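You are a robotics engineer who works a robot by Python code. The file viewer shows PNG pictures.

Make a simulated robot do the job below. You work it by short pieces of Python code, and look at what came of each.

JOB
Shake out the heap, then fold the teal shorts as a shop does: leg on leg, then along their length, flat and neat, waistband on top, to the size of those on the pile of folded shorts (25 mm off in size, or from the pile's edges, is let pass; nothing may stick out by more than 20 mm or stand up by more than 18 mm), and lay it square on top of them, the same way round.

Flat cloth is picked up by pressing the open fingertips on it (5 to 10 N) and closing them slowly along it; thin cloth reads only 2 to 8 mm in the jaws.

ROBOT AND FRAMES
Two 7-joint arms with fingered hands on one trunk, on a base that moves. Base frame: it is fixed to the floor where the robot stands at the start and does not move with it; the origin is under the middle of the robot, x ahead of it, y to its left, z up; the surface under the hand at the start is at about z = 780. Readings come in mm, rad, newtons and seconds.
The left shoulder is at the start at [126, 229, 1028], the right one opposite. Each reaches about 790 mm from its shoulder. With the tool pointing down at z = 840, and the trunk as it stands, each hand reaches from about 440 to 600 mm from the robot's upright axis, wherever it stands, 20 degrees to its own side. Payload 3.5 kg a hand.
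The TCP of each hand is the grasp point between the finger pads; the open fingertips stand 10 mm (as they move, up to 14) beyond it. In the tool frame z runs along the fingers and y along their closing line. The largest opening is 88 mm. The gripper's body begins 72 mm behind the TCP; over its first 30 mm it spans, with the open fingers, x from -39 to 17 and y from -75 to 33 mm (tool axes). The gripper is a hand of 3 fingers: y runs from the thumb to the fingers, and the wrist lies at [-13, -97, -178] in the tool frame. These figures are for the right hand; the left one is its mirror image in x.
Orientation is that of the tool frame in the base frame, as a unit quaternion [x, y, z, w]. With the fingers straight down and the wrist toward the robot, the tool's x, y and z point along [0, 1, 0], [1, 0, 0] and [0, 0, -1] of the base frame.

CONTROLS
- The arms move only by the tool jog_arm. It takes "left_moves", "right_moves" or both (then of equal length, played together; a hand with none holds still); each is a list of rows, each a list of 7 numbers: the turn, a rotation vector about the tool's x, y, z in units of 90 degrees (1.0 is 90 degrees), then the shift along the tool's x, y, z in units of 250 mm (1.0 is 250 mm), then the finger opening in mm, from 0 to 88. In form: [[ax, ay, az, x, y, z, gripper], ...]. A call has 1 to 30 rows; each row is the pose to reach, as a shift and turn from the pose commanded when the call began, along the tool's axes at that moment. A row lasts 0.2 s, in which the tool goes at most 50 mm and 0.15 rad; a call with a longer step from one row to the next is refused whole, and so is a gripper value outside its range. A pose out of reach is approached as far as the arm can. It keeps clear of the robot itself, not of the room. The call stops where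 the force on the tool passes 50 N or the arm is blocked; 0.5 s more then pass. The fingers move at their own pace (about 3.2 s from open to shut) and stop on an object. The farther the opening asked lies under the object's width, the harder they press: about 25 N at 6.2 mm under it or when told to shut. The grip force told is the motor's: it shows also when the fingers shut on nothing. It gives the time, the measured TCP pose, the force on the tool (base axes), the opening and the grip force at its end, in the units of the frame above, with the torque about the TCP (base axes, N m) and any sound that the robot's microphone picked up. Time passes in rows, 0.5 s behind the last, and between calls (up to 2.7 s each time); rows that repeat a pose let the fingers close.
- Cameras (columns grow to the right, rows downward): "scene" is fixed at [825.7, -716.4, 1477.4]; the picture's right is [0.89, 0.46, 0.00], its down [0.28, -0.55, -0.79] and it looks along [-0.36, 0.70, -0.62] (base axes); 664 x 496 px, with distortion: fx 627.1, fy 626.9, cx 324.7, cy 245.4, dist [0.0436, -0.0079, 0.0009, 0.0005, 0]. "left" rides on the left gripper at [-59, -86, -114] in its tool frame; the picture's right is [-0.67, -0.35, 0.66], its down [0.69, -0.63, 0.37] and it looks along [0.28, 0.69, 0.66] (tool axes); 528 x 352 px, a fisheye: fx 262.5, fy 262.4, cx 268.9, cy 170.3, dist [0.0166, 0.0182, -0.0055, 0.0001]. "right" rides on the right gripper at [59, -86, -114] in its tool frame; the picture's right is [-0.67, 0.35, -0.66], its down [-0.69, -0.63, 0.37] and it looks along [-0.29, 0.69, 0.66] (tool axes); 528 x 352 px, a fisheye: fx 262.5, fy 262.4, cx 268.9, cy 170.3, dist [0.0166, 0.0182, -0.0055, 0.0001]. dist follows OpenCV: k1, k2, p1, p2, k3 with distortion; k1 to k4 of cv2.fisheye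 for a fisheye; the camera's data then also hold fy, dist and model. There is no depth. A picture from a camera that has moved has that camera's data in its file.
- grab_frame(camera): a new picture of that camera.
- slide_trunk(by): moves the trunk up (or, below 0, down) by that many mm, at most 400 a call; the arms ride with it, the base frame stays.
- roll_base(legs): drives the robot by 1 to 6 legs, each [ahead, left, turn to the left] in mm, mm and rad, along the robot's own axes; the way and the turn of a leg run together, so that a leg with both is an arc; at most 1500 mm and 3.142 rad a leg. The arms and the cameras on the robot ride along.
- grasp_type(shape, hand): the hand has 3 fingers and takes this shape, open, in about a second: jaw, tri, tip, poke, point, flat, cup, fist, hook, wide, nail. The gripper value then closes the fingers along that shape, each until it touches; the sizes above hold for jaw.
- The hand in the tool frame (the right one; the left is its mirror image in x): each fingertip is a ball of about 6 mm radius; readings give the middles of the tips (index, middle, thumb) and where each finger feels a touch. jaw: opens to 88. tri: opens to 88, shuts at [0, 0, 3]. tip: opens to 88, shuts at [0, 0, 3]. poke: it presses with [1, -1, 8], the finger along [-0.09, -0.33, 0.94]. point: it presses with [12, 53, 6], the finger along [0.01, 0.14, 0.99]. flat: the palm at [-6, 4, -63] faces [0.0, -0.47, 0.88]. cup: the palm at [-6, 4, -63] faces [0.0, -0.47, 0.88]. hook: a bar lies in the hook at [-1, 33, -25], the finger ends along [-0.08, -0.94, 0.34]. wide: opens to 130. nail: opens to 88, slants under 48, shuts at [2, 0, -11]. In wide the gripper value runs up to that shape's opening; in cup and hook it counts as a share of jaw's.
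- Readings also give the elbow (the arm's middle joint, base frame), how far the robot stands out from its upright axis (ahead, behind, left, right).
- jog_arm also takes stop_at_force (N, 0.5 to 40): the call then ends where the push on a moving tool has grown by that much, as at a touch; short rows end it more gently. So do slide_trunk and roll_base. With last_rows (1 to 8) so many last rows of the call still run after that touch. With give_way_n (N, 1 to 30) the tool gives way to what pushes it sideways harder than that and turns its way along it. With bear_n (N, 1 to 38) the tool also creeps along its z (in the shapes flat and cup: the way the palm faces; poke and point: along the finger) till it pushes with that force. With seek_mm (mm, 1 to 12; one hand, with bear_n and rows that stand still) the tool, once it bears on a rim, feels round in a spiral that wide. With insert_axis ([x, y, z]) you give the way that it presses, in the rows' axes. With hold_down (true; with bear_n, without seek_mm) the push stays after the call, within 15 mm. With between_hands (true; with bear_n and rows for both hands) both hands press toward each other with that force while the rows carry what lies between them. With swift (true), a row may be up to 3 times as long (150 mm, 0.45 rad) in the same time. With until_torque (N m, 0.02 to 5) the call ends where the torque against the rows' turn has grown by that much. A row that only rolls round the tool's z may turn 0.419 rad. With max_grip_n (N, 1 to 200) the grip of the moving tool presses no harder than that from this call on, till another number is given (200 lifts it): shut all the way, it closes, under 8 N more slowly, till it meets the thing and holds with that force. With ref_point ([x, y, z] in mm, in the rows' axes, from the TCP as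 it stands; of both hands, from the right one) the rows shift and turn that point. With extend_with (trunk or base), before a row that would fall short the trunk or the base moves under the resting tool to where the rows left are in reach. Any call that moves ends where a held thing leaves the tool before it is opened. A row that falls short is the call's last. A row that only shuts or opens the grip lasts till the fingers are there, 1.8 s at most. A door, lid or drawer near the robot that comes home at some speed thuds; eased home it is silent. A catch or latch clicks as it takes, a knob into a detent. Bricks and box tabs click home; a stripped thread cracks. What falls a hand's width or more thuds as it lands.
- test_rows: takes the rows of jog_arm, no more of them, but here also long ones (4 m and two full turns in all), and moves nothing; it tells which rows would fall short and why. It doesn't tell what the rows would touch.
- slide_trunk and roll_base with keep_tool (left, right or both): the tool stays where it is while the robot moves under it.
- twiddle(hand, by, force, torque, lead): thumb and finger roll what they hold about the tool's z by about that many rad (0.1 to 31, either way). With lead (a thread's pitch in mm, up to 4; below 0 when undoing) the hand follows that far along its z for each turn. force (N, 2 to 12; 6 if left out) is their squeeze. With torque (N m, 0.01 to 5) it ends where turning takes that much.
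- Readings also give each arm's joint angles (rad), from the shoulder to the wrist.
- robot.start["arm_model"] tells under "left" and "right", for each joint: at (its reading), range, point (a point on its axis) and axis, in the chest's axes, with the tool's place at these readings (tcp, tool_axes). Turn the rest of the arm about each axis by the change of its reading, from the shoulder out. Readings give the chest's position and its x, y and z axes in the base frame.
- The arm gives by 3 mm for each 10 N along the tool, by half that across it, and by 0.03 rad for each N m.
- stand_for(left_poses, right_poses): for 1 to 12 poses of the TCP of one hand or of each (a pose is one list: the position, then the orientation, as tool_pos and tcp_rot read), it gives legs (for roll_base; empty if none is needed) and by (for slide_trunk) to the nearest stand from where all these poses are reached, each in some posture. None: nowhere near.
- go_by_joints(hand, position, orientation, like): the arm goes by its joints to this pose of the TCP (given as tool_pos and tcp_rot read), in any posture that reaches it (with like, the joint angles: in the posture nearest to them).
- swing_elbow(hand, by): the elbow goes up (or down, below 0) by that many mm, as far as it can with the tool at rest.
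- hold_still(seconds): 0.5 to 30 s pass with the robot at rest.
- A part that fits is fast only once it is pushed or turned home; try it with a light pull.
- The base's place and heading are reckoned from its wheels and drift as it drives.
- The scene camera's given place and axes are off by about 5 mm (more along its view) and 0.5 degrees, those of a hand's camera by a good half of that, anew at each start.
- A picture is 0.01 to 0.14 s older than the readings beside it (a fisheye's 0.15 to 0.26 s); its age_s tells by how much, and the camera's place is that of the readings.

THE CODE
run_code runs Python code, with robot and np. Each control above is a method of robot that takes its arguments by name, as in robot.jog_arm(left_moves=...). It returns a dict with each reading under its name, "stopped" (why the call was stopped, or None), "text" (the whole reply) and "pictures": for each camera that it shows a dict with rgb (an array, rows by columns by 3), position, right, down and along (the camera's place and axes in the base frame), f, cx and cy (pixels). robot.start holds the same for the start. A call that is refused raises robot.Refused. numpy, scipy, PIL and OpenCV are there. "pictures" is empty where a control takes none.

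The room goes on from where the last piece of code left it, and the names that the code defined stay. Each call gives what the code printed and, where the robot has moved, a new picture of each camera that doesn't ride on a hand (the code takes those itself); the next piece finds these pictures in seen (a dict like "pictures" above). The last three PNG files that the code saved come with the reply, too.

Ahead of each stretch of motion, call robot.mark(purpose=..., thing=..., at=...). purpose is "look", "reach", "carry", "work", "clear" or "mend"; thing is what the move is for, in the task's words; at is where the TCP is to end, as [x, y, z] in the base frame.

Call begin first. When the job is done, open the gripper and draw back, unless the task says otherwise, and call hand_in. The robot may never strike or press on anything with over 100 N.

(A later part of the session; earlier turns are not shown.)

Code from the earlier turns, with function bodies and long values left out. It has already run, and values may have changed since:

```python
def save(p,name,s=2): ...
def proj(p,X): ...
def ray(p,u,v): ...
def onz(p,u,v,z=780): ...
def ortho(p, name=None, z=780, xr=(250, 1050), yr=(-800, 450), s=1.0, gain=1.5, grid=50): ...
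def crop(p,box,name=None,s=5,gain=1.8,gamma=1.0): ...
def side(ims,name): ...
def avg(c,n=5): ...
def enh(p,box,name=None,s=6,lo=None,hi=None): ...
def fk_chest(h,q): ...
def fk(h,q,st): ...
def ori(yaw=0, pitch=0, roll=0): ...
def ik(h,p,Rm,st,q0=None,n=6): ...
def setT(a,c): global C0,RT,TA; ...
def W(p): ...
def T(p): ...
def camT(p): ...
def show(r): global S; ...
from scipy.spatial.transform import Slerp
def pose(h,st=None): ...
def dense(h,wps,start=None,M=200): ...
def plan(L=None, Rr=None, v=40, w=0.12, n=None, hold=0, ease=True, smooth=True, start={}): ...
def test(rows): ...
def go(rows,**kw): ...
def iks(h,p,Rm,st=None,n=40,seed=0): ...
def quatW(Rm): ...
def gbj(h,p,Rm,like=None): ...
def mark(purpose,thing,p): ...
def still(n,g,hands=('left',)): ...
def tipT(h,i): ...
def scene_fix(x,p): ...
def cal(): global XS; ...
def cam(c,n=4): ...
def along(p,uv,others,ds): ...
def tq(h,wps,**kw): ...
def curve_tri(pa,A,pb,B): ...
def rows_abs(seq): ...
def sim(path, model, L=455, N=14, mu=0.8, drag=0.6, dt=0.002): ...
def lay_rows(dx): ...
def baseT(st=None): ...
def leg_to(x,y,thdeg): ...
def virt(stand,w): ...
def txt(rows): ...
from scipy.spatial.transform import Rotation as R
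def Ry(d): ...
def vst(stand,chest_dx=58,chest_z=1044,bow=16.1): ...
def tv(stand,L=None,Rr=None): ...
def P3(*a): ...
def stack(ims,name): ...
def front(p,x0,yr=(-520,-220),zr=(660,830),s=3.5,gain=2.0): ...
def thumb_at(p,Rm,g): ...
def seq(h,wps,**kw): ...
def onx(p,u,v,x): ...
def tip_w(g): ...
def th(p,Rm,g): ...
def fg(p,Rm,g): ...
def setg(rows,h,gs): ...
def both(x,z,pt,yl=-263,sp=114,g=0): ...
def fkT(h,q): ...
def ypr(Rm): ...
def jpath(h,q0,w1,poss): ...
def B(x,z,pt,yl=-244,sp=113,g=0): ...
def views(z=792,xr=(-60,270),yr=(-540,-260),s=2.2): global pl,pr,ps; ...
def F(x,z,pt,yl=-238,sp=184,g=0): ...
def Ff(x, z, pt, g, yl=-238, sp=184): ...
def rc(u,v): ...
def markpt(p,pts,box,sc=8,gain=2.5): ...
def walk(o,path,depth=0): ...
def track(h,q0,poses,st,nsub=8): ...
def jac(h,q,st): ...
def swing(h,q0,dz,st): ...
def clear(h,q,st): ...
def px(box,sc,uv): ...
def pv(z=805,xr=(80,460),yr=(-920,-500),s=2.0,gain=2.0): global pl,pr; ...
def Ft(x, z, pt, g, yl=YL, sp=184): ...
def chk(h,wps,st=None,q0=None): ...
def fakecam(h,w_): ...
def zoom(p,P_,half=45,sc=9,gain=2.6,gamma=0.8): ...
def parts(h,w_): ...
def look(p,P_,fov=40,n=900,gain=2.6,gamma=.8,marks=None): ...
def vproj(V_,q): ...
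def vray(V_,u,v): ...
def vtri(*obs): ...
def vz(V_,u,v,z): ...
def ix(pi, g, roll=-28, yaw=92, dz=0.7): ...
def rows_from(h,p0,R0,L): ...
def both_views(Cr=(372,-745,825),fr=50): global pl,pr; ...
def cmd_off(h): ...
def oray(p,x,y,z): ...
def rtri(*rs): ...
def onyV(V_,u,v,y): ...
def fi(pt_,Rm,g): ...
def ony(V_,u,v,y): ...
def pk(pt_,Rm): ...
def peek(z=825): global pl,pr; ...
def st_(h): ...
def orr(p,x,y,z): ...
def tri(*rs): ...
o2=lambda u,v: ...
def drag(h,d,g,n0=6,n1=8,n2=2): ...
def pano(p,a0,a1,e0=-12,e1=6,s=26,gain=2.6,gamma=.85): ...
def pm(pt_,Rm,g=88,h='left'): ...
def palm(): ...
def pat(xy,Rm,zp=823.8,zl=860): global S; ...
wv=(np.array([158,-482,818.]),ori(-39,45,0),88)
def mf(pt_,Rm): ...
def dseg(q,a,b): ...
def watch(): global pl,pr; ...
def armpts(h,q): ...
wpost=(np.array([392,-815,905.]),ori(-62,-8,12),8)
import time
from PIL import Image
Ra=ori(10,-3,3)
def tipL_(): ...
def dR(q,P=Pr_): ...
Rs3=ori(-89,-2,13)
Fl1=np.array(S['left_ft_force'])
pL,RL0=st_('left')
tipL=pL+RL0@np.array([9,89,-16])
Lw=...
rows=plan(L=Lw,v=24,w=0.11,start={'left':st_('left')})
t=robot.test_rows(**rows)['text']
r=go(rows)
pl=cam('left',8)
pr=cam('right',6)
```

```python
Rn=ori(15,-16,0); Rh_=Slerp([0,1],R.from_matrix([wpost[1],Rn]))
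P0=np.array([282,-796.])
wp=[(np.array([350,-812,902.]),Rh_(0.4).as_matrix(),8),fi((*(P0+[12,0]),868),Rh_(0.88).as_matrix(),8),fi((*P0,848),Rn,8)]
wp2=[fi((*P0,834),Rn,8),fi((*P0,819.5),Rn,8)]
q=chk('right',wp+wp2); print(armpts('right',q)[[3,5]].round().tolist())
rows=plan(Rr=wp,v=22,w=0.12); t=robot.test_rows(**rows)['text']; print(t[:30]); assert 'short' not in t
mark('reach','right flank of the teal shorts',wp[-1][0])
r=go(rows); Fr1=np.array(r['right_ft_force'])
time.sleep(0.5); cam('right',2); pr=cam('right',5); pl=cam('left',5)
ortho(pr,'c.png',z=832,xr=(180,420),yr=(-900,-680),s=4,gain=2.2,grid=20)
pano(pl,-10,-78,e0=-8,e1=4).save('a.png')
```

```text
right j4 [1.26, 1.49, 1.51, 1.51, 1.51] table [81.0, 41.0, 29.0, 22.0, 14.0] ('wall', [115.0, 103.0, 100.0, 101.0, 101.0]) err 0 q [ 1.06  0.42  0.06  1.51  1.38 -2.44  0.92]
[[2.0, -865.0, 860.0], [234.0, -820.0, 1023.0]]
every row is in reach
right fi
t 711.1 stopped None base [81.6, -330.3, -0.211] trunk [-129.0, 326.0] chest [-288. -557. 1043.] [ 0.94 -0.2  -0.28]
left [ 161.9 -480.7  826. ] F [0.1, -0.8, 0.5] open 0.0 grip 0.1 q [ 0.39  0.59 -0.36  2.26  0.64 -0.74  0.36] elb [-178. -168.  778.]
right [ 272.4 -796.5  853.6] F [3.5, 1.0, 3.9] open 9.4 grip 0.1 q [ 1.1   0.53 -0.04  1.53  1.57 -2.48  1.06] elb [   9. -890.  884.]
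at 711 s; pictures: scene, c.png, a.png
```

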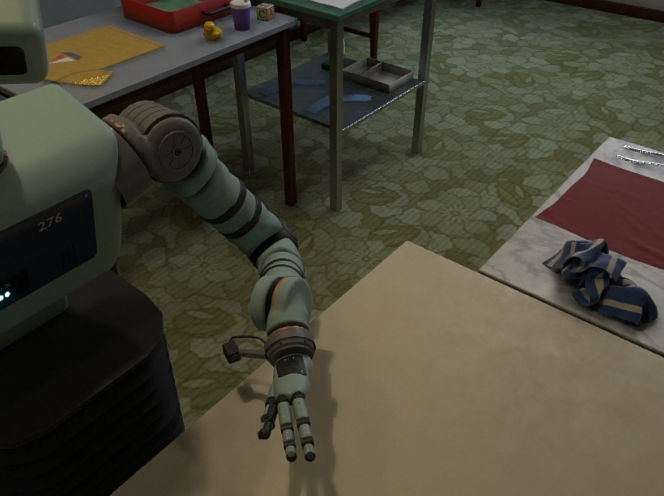

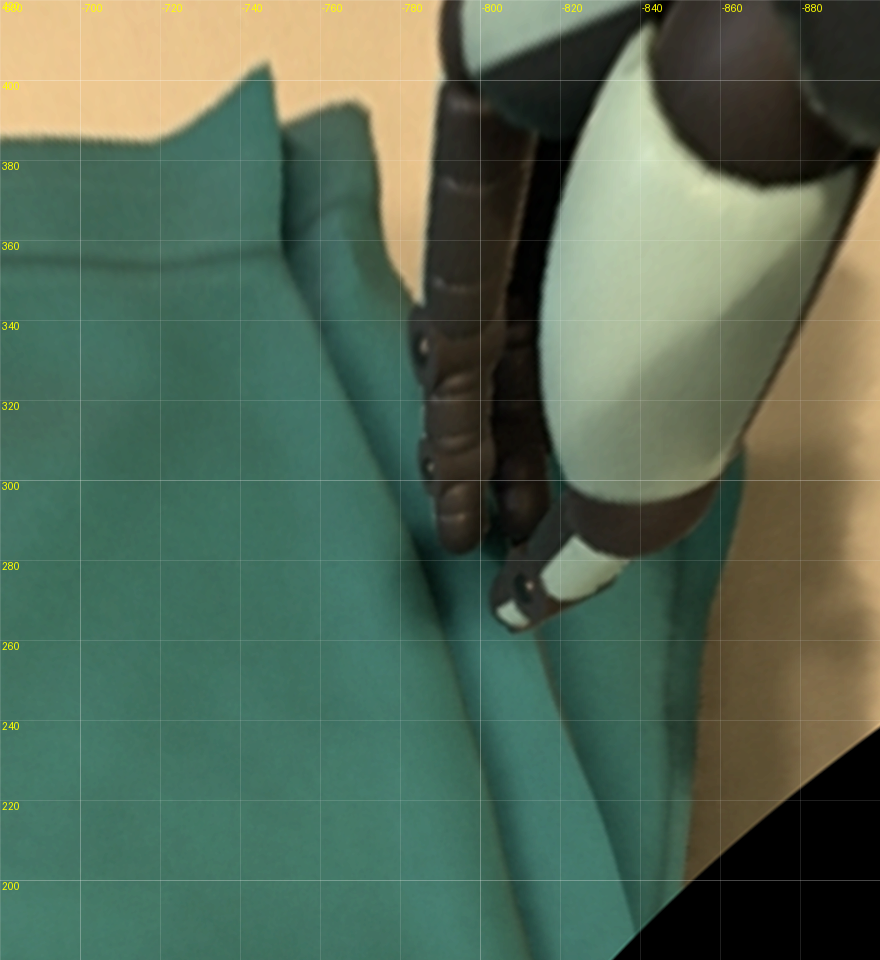

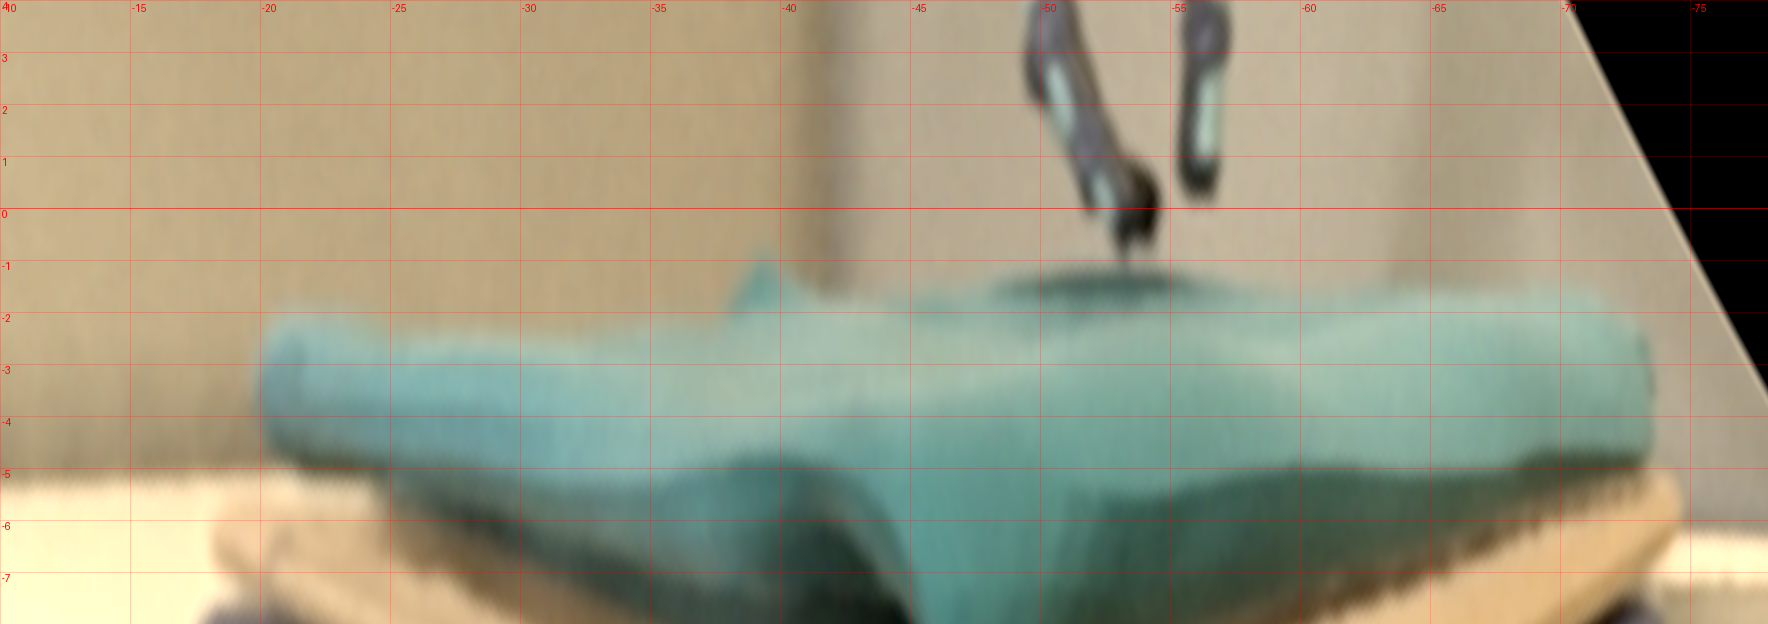

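```python
P0=np.array([285,-796.])
mark('work','right flank of the teal shorts (press it flat)',fi((*P0,820),Rn,8)[0])
rows=plan(Rr=[fi((*P0,834),Rn,8),fi((*P0,820),Rn,8)],v=7,hold=9,start={'right':st_('right')})
r=go(rows); print(np.array(r['right_mean force'])-Fr1)
wp=[fi((*P0,850),Rn,8),(np.array([325,-765,872.]),ori(12,-9,1),8),(np.array([368,-733,866.]),Ra,8),(np.array([372,-730,853.]),Ra,8)]
rows=plan(Rr=wp,v=18,w=0.1,start={'right':st_('right')}); t=robot.test_rows(**rows)['text']; assert 'short' not in t
mark('reach','tip of the teal shorts waistband',wp[-1][0])
r=go(rows)
time.sleep(0.5); cam('right',2); pr=cam('right',5); pl=cam('left',6)
ortho(pr,'c.png',z=830,xr=(230,450),yr=(-830,-530),s=3,gain=2.2,grid=20)
pano(pl,-10,-78,e0=-8,e1=4).save('a.png')
```

```text
t 714.2 stopped None base [81.6, -330.3, -0.211] trunk [-129.0, 326.0] chest [-289. -556. 1043.] [ 0.94 -0.2  -0.28]
left [ 161.9 -480.1  825.9] F [0.3, -0.5, 0.6] open 0.0 grip 0.1 q [ 0.39  0.59 -0.36  2.26  0.64 -0.73  0.36] elb [-177. -168.  779.]
right [ 276.5 -796.1  829.6] F [5.7, -0.4, 12.4] open 9.4 grip 0.0 q [ 1.07  0.5  -0.03  1.5   1.44 -2.37  0.96] elb [   2. -886.  873.]
[ 3.09 -2.28  8.08]
t 716.9 stopped None base [81.6, -330.3, -0.211] trunk [-129.0, 326.0] chest [-288. -557. 1043.] [ 0.94 -0.2  -0.28]
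left [ 162.5 -480.2  825.8] F [0.0, -1.0, 1.0] open 0.0 grip 0.0 q [ 0.39  0.59 -0.36  2.26  0.64 -0.73  0.36] elb [-178. -167.  779.]
right [ 372.4 -729.   853.1] F [4.9, 0.7, 3.6] open 10.1 grip 0.1 q [ 1.27  0.41 -0.11  1.19  1.05 -1.84  0.74] elb [  39. -840.  913.]
at 717 s; pictures: scene, c.png, a.png
```

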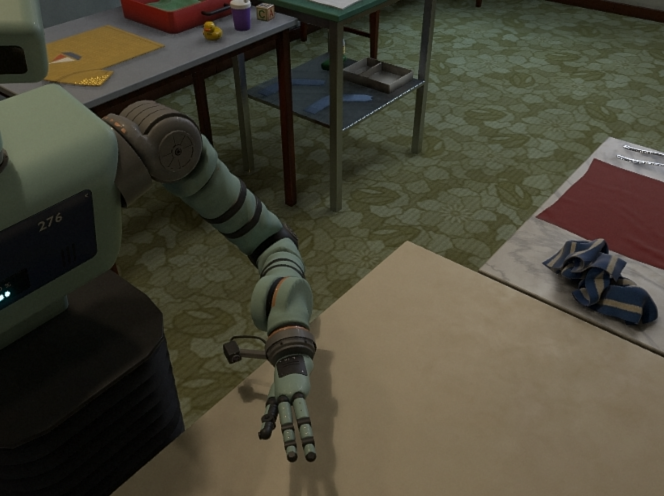

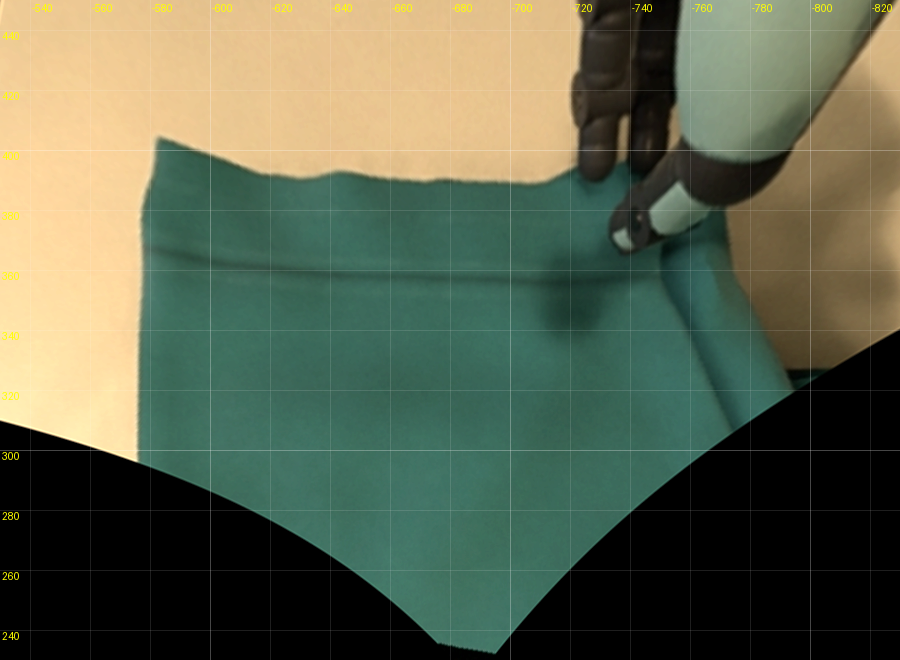

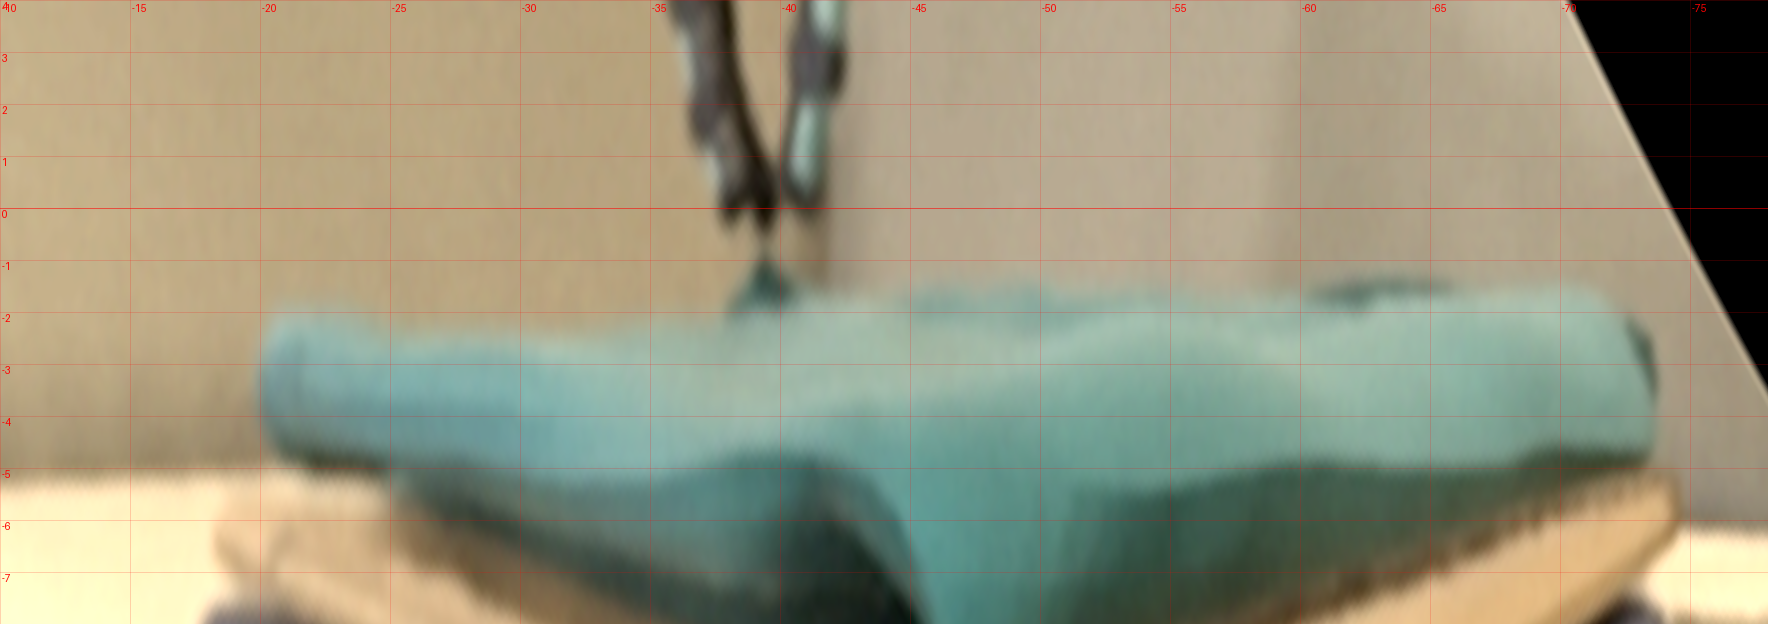

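```python
mark('work','tip of the teal shorts waistband (smooth and press)',(372,-741,822))
r=go(plan(Rr=[(np.array([372.5,-731,825.3]),Ra,8)],v=7,start={'right':st_('right')}))
r=go(plan(Rr=[(np.array([372,-741,825.2]),Ra,8),(np.array([372,-741,822.]),Ra,8)],v=2.6,hold=12,smooth=False,start={'right':st_('right')}))
pR,RR0=st_('right')
wpost3=(np.array([392,-760,918.]),wpost[1],8)
Rwps=[(pR+[0,0,30],Ra,8),(np.array([379,-745,884.]),ori(-8,-4,5),8),(np.array([387,-753,908.]),ori(-40,-6,9),8),wpost3]
rows=plan(Rr=Rwps,v=22,w=0.12,start={'right':st_('right')})
t=robot.test_rows(**rows)['text']; assert 'short' not in t
mark('clear','teal shorts',wpost3[0])
r=go(rows)
time.sleep(0.8); cam('left',3); cam('right',6)
pl=cam('left',8); pr=cam('right',6); print(pl['position'].round(),pr['position'].round())
pano(pl,-10,-78,e0=-8,e1=4).save('a.png')
ortho(pr,'c.png',z=818,xr=(230,450),yr=(-900,-540),s=4,gain=2.2,grid=20)
```

```text
t 718.5 stopped None base [81.6, -330.3, -0.211] trunk [-129.0, 326.0] chest [-289. -556. 1044.] [ 0.94 -0.2  -0.28]
left [ 162.  -480.1  825.7] F [-0.5, -0.5, 1.3] open 0.0 grip 0.1 q [ 0.39  0.59 -0.36  2.26  0.64 -0.73  0.36] elb [-178. -167.  779.]
right [ 372.8 -729.7  828.1] F [6.6, -0.3, 10.6] open 10.1 grip 0.1 q [ 1.23  0.4  -0.13  1.18  1.01 -1.75  0.71] elb [  32. -841.  901.]
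t 722.8 stopped None base [81.7, -330.3, -0.211] trunk [-129.0, 326.0] chest [-290. -556. 1044.] [ 0.94 -0.2  -0.28]
left [ 161.9 -479.4  826. ] F [0.3, -1.2, 0.1] open 0.0 grip 0.1 q [ 0.39  0.59 -0.36  2.26  0.64 -0.73  0.36] elb [-178. -168.  779.]
right [ 371.8 -737.9  828.1] F [8.7, 1.9, 14.8] open 7.6 grip 0.0 q [ 1.22  0.42 -0.12  1.19  1.02 -1.75  0.69] elb [  30. -846.  900.]
t 725.9 stopped None base [81.6, -330.3, -0.211] trunk [-129.0, 326.0] chest [-288. -556. 1043.] [ 0.94 -0.2  -0.28]
left [ 162.5 -480.1  825.8] F [0.2, -0.7, 1.2] open 0.0 grip 0.1 q [ 0.39  0.59 -0.36  2.26  0.64 -0.73  0.36] elb [-178. -167.  779.]
right [ 393.5 -759.9  918.7] F [2.8, 1.4, 0.9] open 8.6 grip 0.1 q [ 1.52  0.26  0.06  0.95  0.62 -2.27  2.02] elb [  63. -777.  972.]
[  16. -435.  846.] [ 390. -685. 1054.]
at 726 s; pictures: scene, a.png, c.png
```

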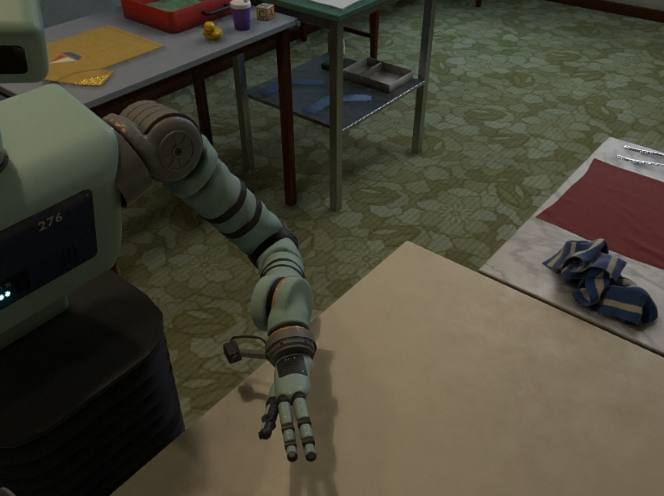

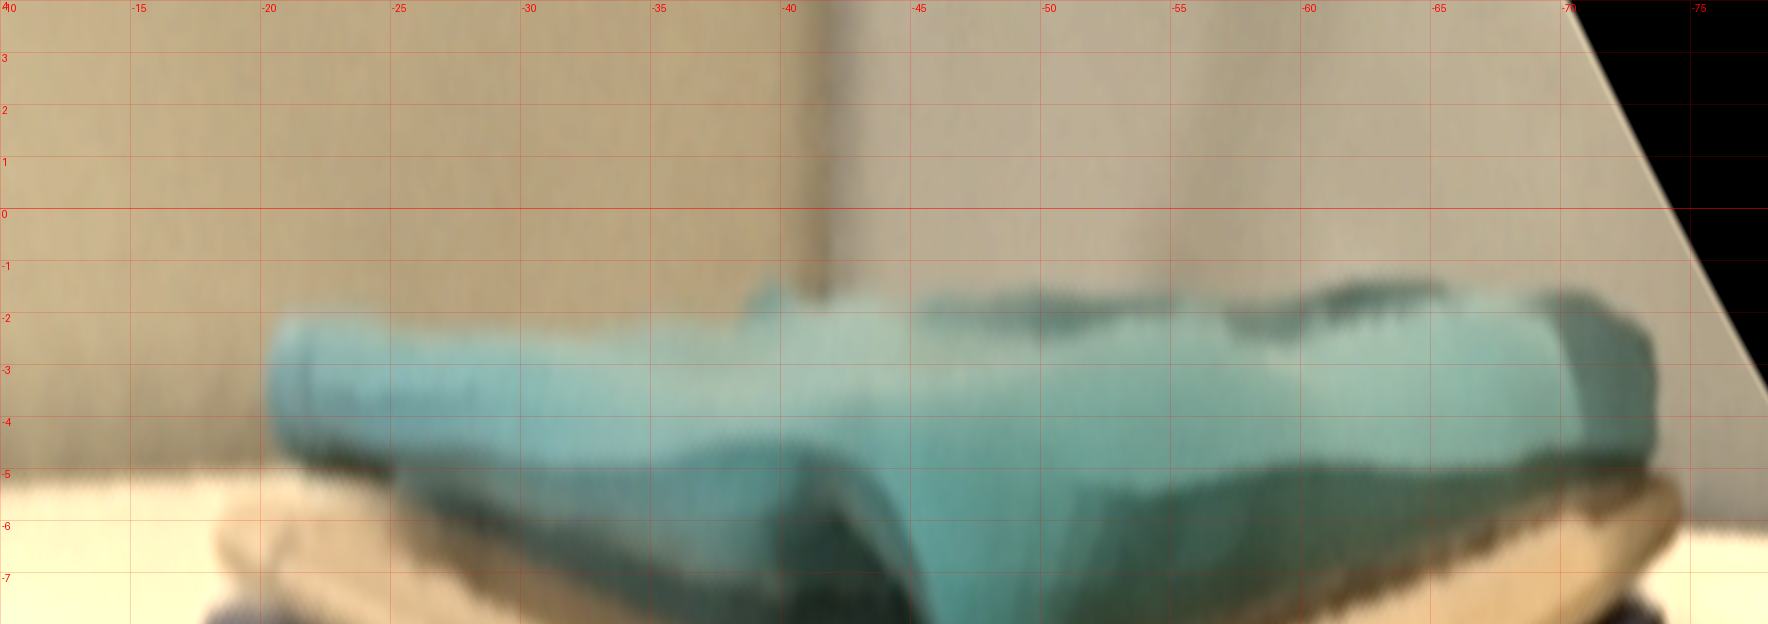

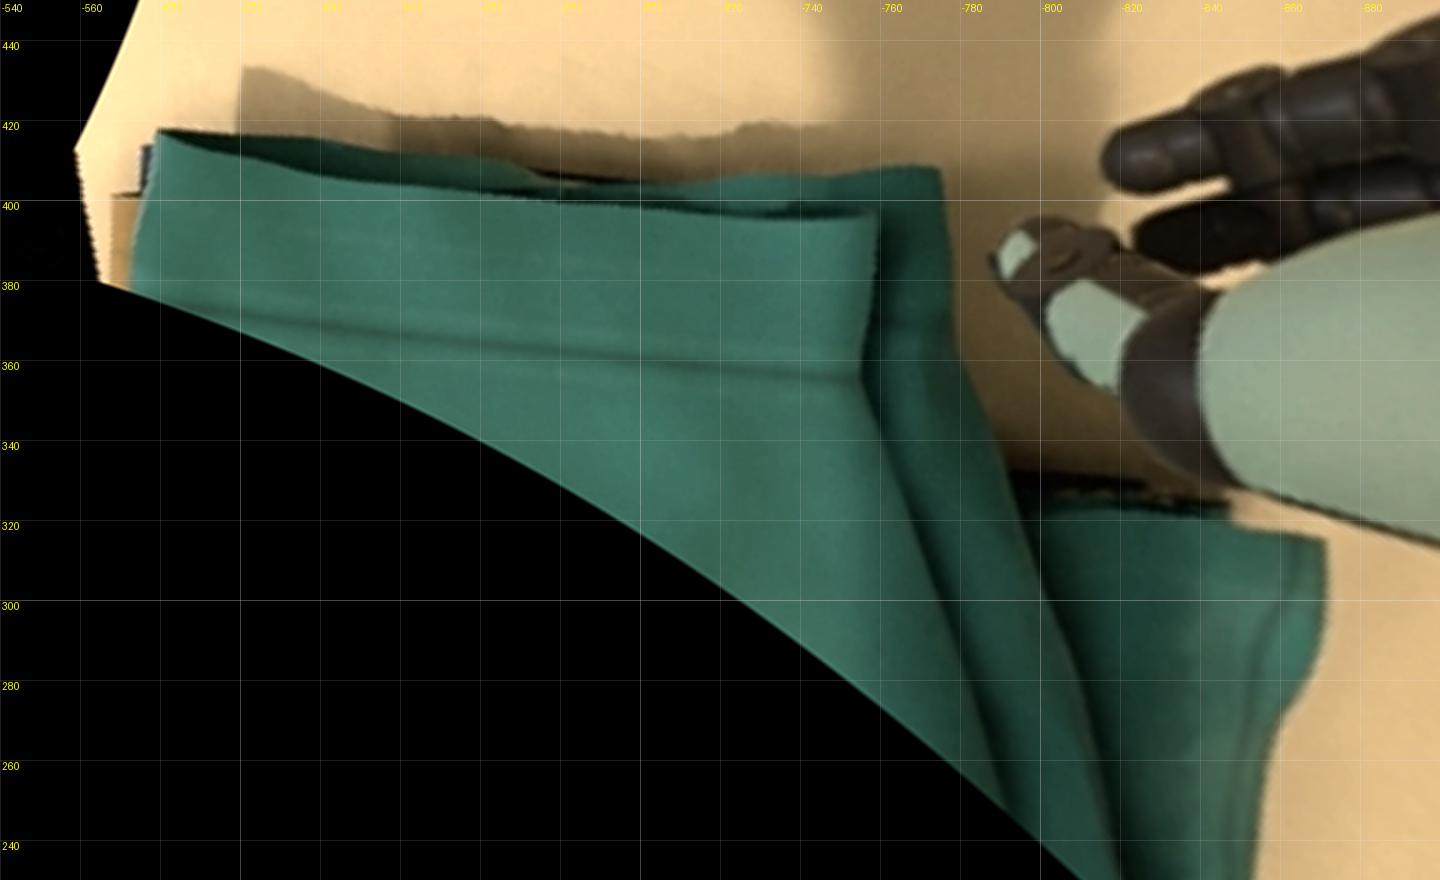

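```python
K53=(pl,pr)
Lw=[(np.array([160,-484,870.]),ori(-37,40,0),88),(np.array([165,-505,945.]),ori(-30,22,0),88),(np.array([170,-525,990.]),ori(-26,10,0),88)]
Rwps=[(np.array([386,-764,945.]),ori(-55,-2,11),40),(np.array([360,-778,980.]),ori(-36,12,8),75),(np.array([340,-786,995.]),ori(-22,22,5),88)]
rows=plan(L=Lw,Rr=Rwps,v=20,w=0.1,hold=4)
t=robot.test_rows(**rows)['text']; print(len(rows['left_moves']),t[:30]); assert 'short' not in t
chk('left',Lw); chk('right',Rwps)
```

```text
16 every row is in reach
left fin
left j4 [2.36, 2.31, 2.11] table [42.0, 7.0, 94.0]  err 0 q [ 1.36  0.51 -0.42  2.11  1.66 -2.42  1.66]
right j4 [1.07, 1.46, 1.72] table [119.0, 84.0, 65.0] ('wall', [172.0, 145.0, 99.0]) err 0 q [ 1.23  0.5  -0.13  1.72  0.76 -2.14  1.44]
at 726 s; pictures: scene
```

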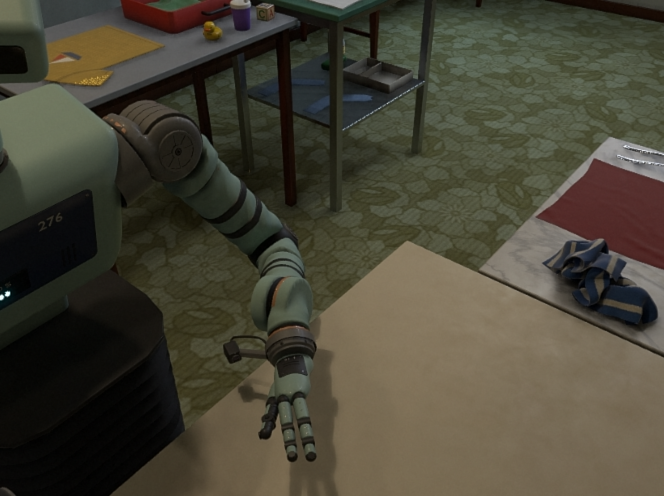

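```python
def fine(wps,n=3):
    p0,R0=pose('left'); out=[]
    for (p,Rm,g) in wps:
        Sl=Slerp([0,1],R.from_matrix([R0,Rm]))
        for k in range(1,n+1): out.append((p0+(p-p0)*k/n,Sl(k/n).as_matrix(),g))
        p0,R0=p,Rm
    return out
c1=[(np.array([158,-478,900.]),ori(-39,45,0),88),(np.array([156,-485,985.]),ori(-36,38,0),88),(np.array([165,-520,1020.]),ori(-28,20,0),88)]
c2=[(np.array([150,-470,890.]),ori(-42,45,0),88),(np.array([140,-470,970.]),ori(-42,36,0),88),(np.array([150,-510,1010.]),ori(-32,16,0),88)]
for c in (Lw,c1,c2):
    q=chk('left',fine(c)); print(armpts('left',q)[[3,5]].round().tolist())
    rows=plan(L=c,Rr=Rwps,v=20,w=0.1,hold=3); print(robot.test_rows(**rows)['text'][:150].split('\n')[0])
```

```text
left j4 [2.29, 2.32, 2.36, 2.38, 2.36, 2.31, 2.26, 2.19, 2.11] table [35.0, 41.0, 42.0, 25.0, -2.0, 10.0, 36.0, 67.0, 100.0]  err 0 q [ 1.37  0.53 -0.44  2.11  1.65 -2.38  1.65]
[[49.0, -255.0, 946.0], [62.0, -458.0, 1148.0]]
every row is in reach
left j4 [2.3, 2.35, 2.39, 2.42, 2.44, 2.44, 2.39, 2.32, 2.22] table [38.0, 45.0, 49.0, 39.0, 19.0, 18.0, 43.0, 81.0, 121.0]  err 0 q [ 1.39  0.67 -0.46  2.22  1.51 -2.13  1.56]
[[45.0, -220.0, 967.0], [37.0, -438.0, 1154.0]]
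every row is in reach
left j4 [2.3, 2.34, 2.38, 2.43, 2.45, 2.46, 2.42, 2.35, 2.25] table [38.0, 49.0, 56.0, 56.0, 46.0, 50.0, 73.0, 116.0, 159.0]  err 0 q [ 1.45  0.86 -0.57  2.25  1.59 -1.92  1.51]
[[35.0, -178.0, 1005.0], [36.0, -424.0, 1154.0]]
every row is in reach
at 726 s; pictures: scene
```

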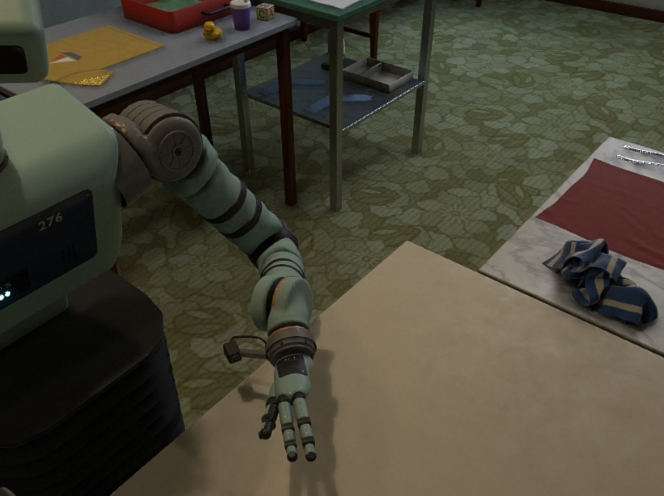

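```python
c2[-1]=(np.array([155,-515,1005.]),ori(-30,12,0),88)
rows=plan(L=c2,Rr=Rwps,v=20,w=0.1,hold=3); assert 'short' not in robot.test_rows(**rows)['text']
mark('clear','teal shorts',c2[-1][0])
r=go(rows)
r=robot.grasp_type(shape='jaw',hand='left'); show(r)
time.sleep(0.6); cam('left',3); cam('right',3)
pl=cam('left',8); pr=cam('right',8); print(pl['position'].round(),pr['position'].round())
Image.fromarray(np.clip(np.hstack([pl['rgb'],pr['rgb']])*2.0,0,255).astype('uint8')).resize((1848,616),Image.BICUBIC).save('a.png')
Image.fromarray(np.hstack([np.array(ortho(p,None,z=820,xr=(80,460),yr=(-920,-520),s=2.3,gain=2.0,grid=20)) for p in (pl,pr)])).save('c.png')
```

```text
t 729.5 stopped None base [81.6, -330.3, -0.211] trunk [-129.0, 326.0] chest [-287. -557. 1043.] [ 0.94 -0.2  -0.28]
left [ 154.1 -515.6 1006.2] F [0.2, 1.0, 1.1] open 0.0 grip 0.2 q [ 1.53  0.86 -0.64  2.2   1.66 -1.96  1.59] elb [  40. -187. 1026.]
right [ 338.7 -786.5  995.1] F [6.2, 1.9, 4.3] open 82.1 grip 0.1 q [ 1.23  0.51 -0.13  1.74  0.78 -2.17  1.47] elb [  30. -870.  911.]
t 730.4 stopped None base [81.6, -330.3, -0.211] trunk [-129.0, 326.0] chest [-287. -557. 1043.] [ 0.94 -0.2  -0.28]
left [ 154.1 -515.6 1006.2] F [0.3, 0.7, 1.1] open 83.5 grip 0.0 q [ 1.53  0.86 -0.64  2.2   1.66 -1.96  1.58] elb [  40. -187. 1026.]
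right [ 338.7 -786.5  995. ] F [5.9, 2.1, 4.5] open 82.1 grip 0.0 q [ 1.23  0.51 -0.13  1.74  0.78 -2.17  1.47] elb [  31. -870.  911.]
[  31. -513. 1099.] [ 245. -693. 1074.]
at 730 s; pictures: scene, a.png, c.png
```

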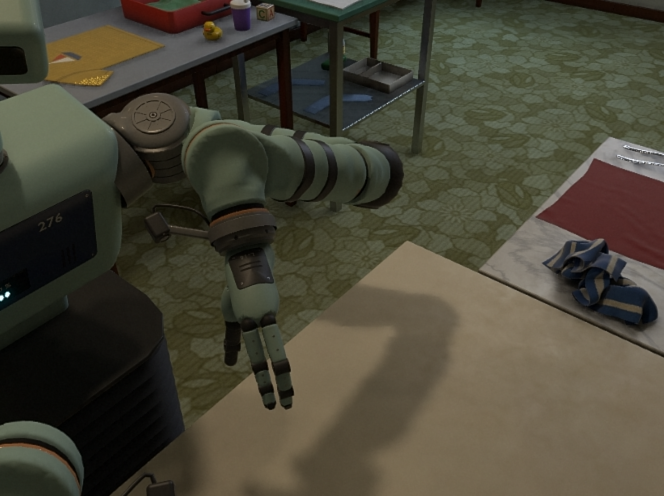

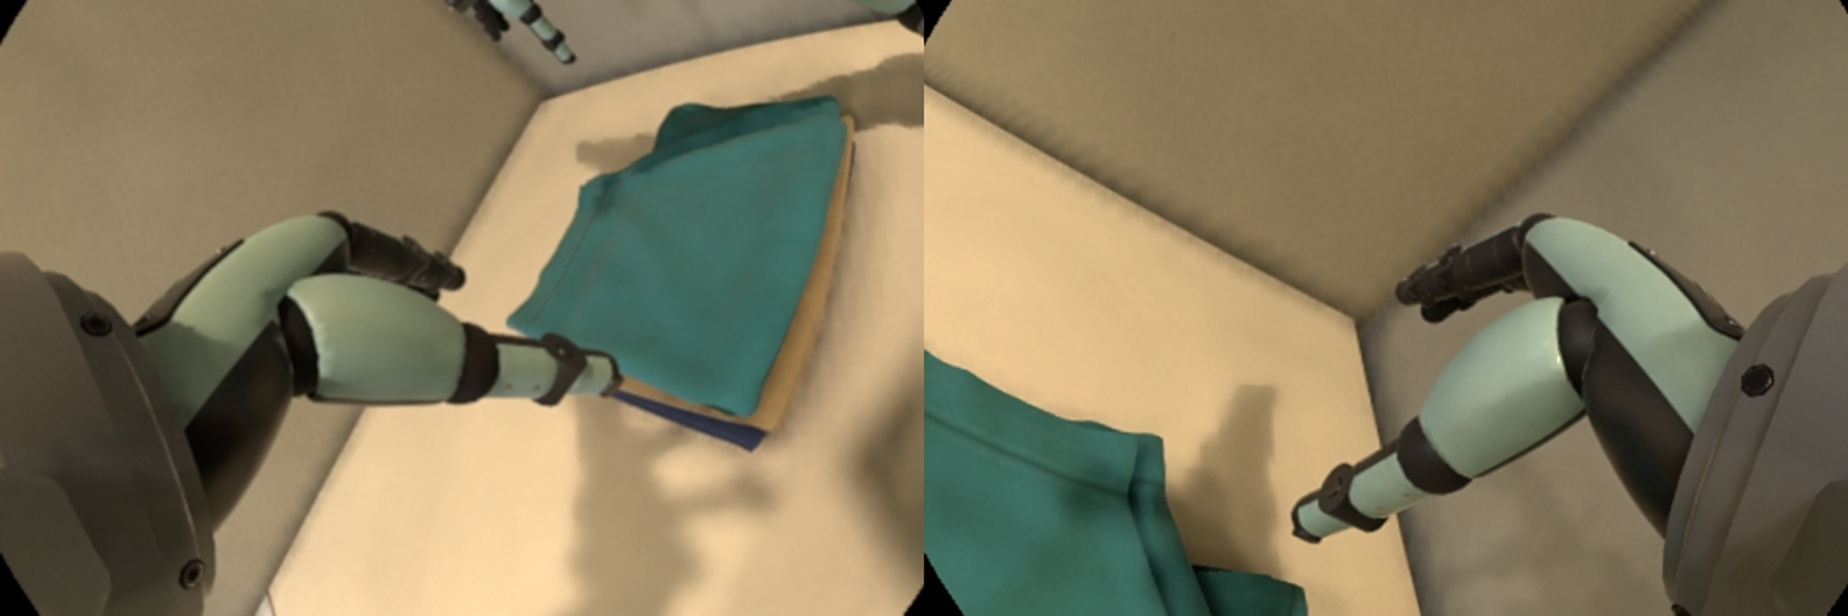

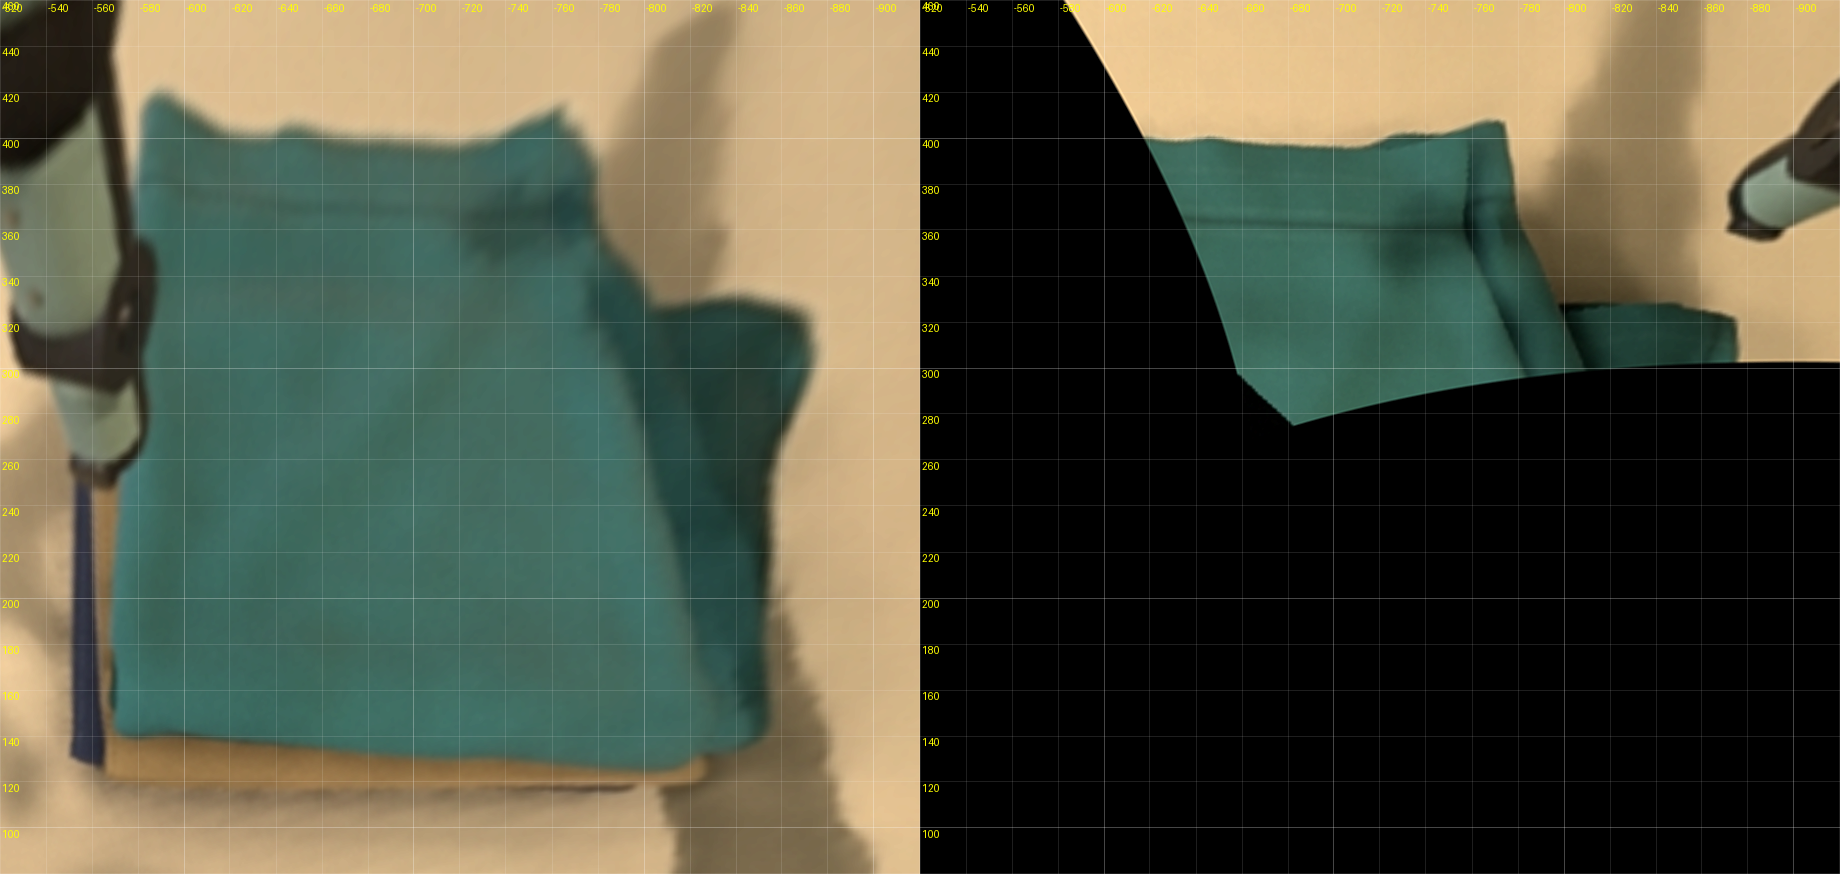

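```python
K54=(pl,pr)
Rh4=ori(42,0,10)
wp=[(np.array([328,-800,960.]),ori(-4,14,7),55),(np.array([306,-825,900.]),ori(26,4,9),20),(np.array([290,-843,858.]),Rh4,8),(np.array([289,-844,845.]),Rh4,8)]
wp2=[(np.array([289,-844,820.]),Rh4,8),(np.array([301,-834,820.]),Rh4,8)]
q=chk('right',wp+wp2); print(armpts('right',q)[[3,5]].round().tolist())
rows=plan(Rr=wp,v=14,w=0.085); t=robot.test_rows(**rows)['text']; print(len(rows['right_moves']),t[:30])
print([(wp2[0][0]+Rh4@np.array(v)).round(1).tolist() for v in ([5,10.3,3.6],[-9,10.7,2.9],[0.5,-10.9,3])])
```

```text
right j4 [1.72, 1.48, 1.3, 1.3, 1.29, 1.24] table [53.0, 52.0, 52.0, 45.0, 33.0, 37.0] ('wall', [58.0, 31.0, 28.0, 30.0, 34.0, 44.0]) err 0 q [ 1.03  0.62  0.1   1.24  1.67 -1.97  0.13]
[[-7.0, -922.0, 883.0], [258.0, -931.0, 993.0]]
18 every row is in reach
right fi
[[292.9, -833.0, 817.3], [302.5, -843.1, 815.6], [280.2, -850.5, 817.1]]
at 730 s; pictures: scene
```

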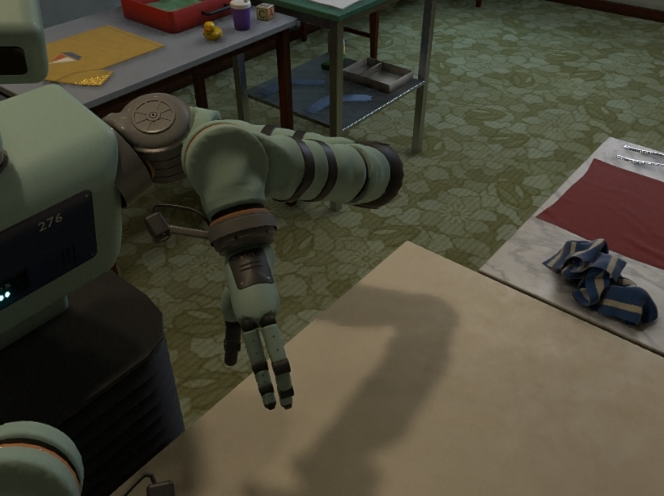

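```python
for o in ((20,-10,2),(10,-12,0),(25,-6,4)):
    Rh4=ori(*o); Sl=Slerp([0,1],R.from_matrix([pose('right')[1],Rh4]))
    wp=[(np.array([330,-800,960.]),Sl(0.3).as_matrix(),55),(np.array([308,-825,900.]),Sl(0.75).as_matrix(),20),(np.array([292,-843,858.]),Rh4,8),(np.array([291,-844,845.]),Rh4,8)]
    wp2=[(np.array([291,-844,820.]),Rh4,8),(np.array([303,-834,820.]),Rh4,8)]
    q=chk('right',wp+wp2); print(o,armpts('right',q)[[3,5]].round().tolist(),[(wp2[0][0]+Rh4@np.array(v)).round(1).tolist() for v in ([5,10.3,3.6],[-9,10.7,2.9],[0.5,-10.9,3])])
```

```text
right j4 [1.69, 1.56, 1.44, 1.44, 1.44, 1.38] table [60.0, 53.0, 48.0, 41.0, 29.0, 33.0] ('wall', [74.0, 51.0, 43.0, 44.0, 46.0, 56.0]) err 0 q [ 1.04  0.59  0.    1.38  1.38 -2.05  0.59]
(20, -10, 2) [[-4.0, -910.0, 879.0], [249.0, -874.0, 1011.0]] [[298.2, -835.9, 814.8], [303.4, -848.9, 815.0], [280.2, -847.3, 819.0]]
right j4 [1.68, 1.56, 1.46, 1.47, 1.46, 1.4] table [60.0, 52.0, 45.0, 37.0, 26.0, 31.0] ('wall', [81.0, 64.0, 55.0, 55.0, 56.0, 65.0]) err 0 q [ 1.06  0.56 -0.01  1.4   1.28 -2.13  0.79]
(10, -12, 0) [[-0.0, -901.0, 877.0], [248.0, -857.0, 1014.0]] [[299.3, -837.5, 814.3], [302.3, -851.2, 814.9], [279.8, -845.5, 819.3]]
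right j4 [1.71, 1.57, 1.45, 1.45, 1.45, 1.39] table [58.0, 50.0, 45.0, 38.0, 27.0, 30.0] ('wall', [67.0, 40.0, 33.0, 33.0, 37.0, 46.0]) err 0 q [ 1.01  0.61  0.02  1.39  1.43 -1.97  0.46]
(25, -6, 4) [[-11.0, -920.0, 876.0], [243.0, -890.0, 1006.0]] [[297.7, -835.0, 815.7], [304.0, -847.5, 815.4], [280.6, -848.1, 818.2]]
at 730 s; pictures: none, as the robot has not moved
```

```python
Rh4=ori(18,-10,2); Sl=Slerp([0,1],R.from_matrix([pose('right')[1],Rh4]))
wp=[(np.array([330,-800,960.]),Sl(0.3).as_matrix(),55),(np.array([308,-825,900.]),Sl(0.75).as_matrix(),20),(np.array([292,-841,858.]),Rh4,8),(np.array([290,-842,846.]),Rh4,8)]
rows=plan(Rr=wp,v=12,w=0.085); t=robot.test_rows(**rows)['text']; assert 'short' not in t
mark('reach','hem corner of the teal shorts',wp[-1][0])
r=go(rows); Fr1=np.array(r['right_ft_force'])
time.sleep(0.5); cam('right',3); pr=cam('right',6); pl=cam('left',6); print(pr['position'].round())
Image.fromarray(np.hstack([np.array(ortho(p,None,z=817,xr=(130,430),yr=(-920,-700),s=3.4,gain=2.4,grid=20)) for p in (pl,pr)])).save('c.png')
```

```text
t 734.1 stopped None base [81.6, -330.3, -0.211] trunk [-129.0, 326.0] chest [-287. -557. 1043.] [ 0.94 -0.2  -0.28]
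left [ 154.1 -516.  1006.3] F [0.5, 0.9, 0.5] open 86.8 grip 0.0 q [ 1.53  0.86 -0.64  2.2   1.66 -1.96  1.58] elb [  40. -187. 1026.]
right [ 290.6 -843.1  845.1] F [4.7, -2.0, 4.0] open 6.5 grip 0.0 q [ 1.04  0.64  0.01  1.47  1.49 -2.18  0.73] elb [  -7. -925.  887.]
[ 213. -813.  975.]
at 734 s; pictures: scene, c.png
```

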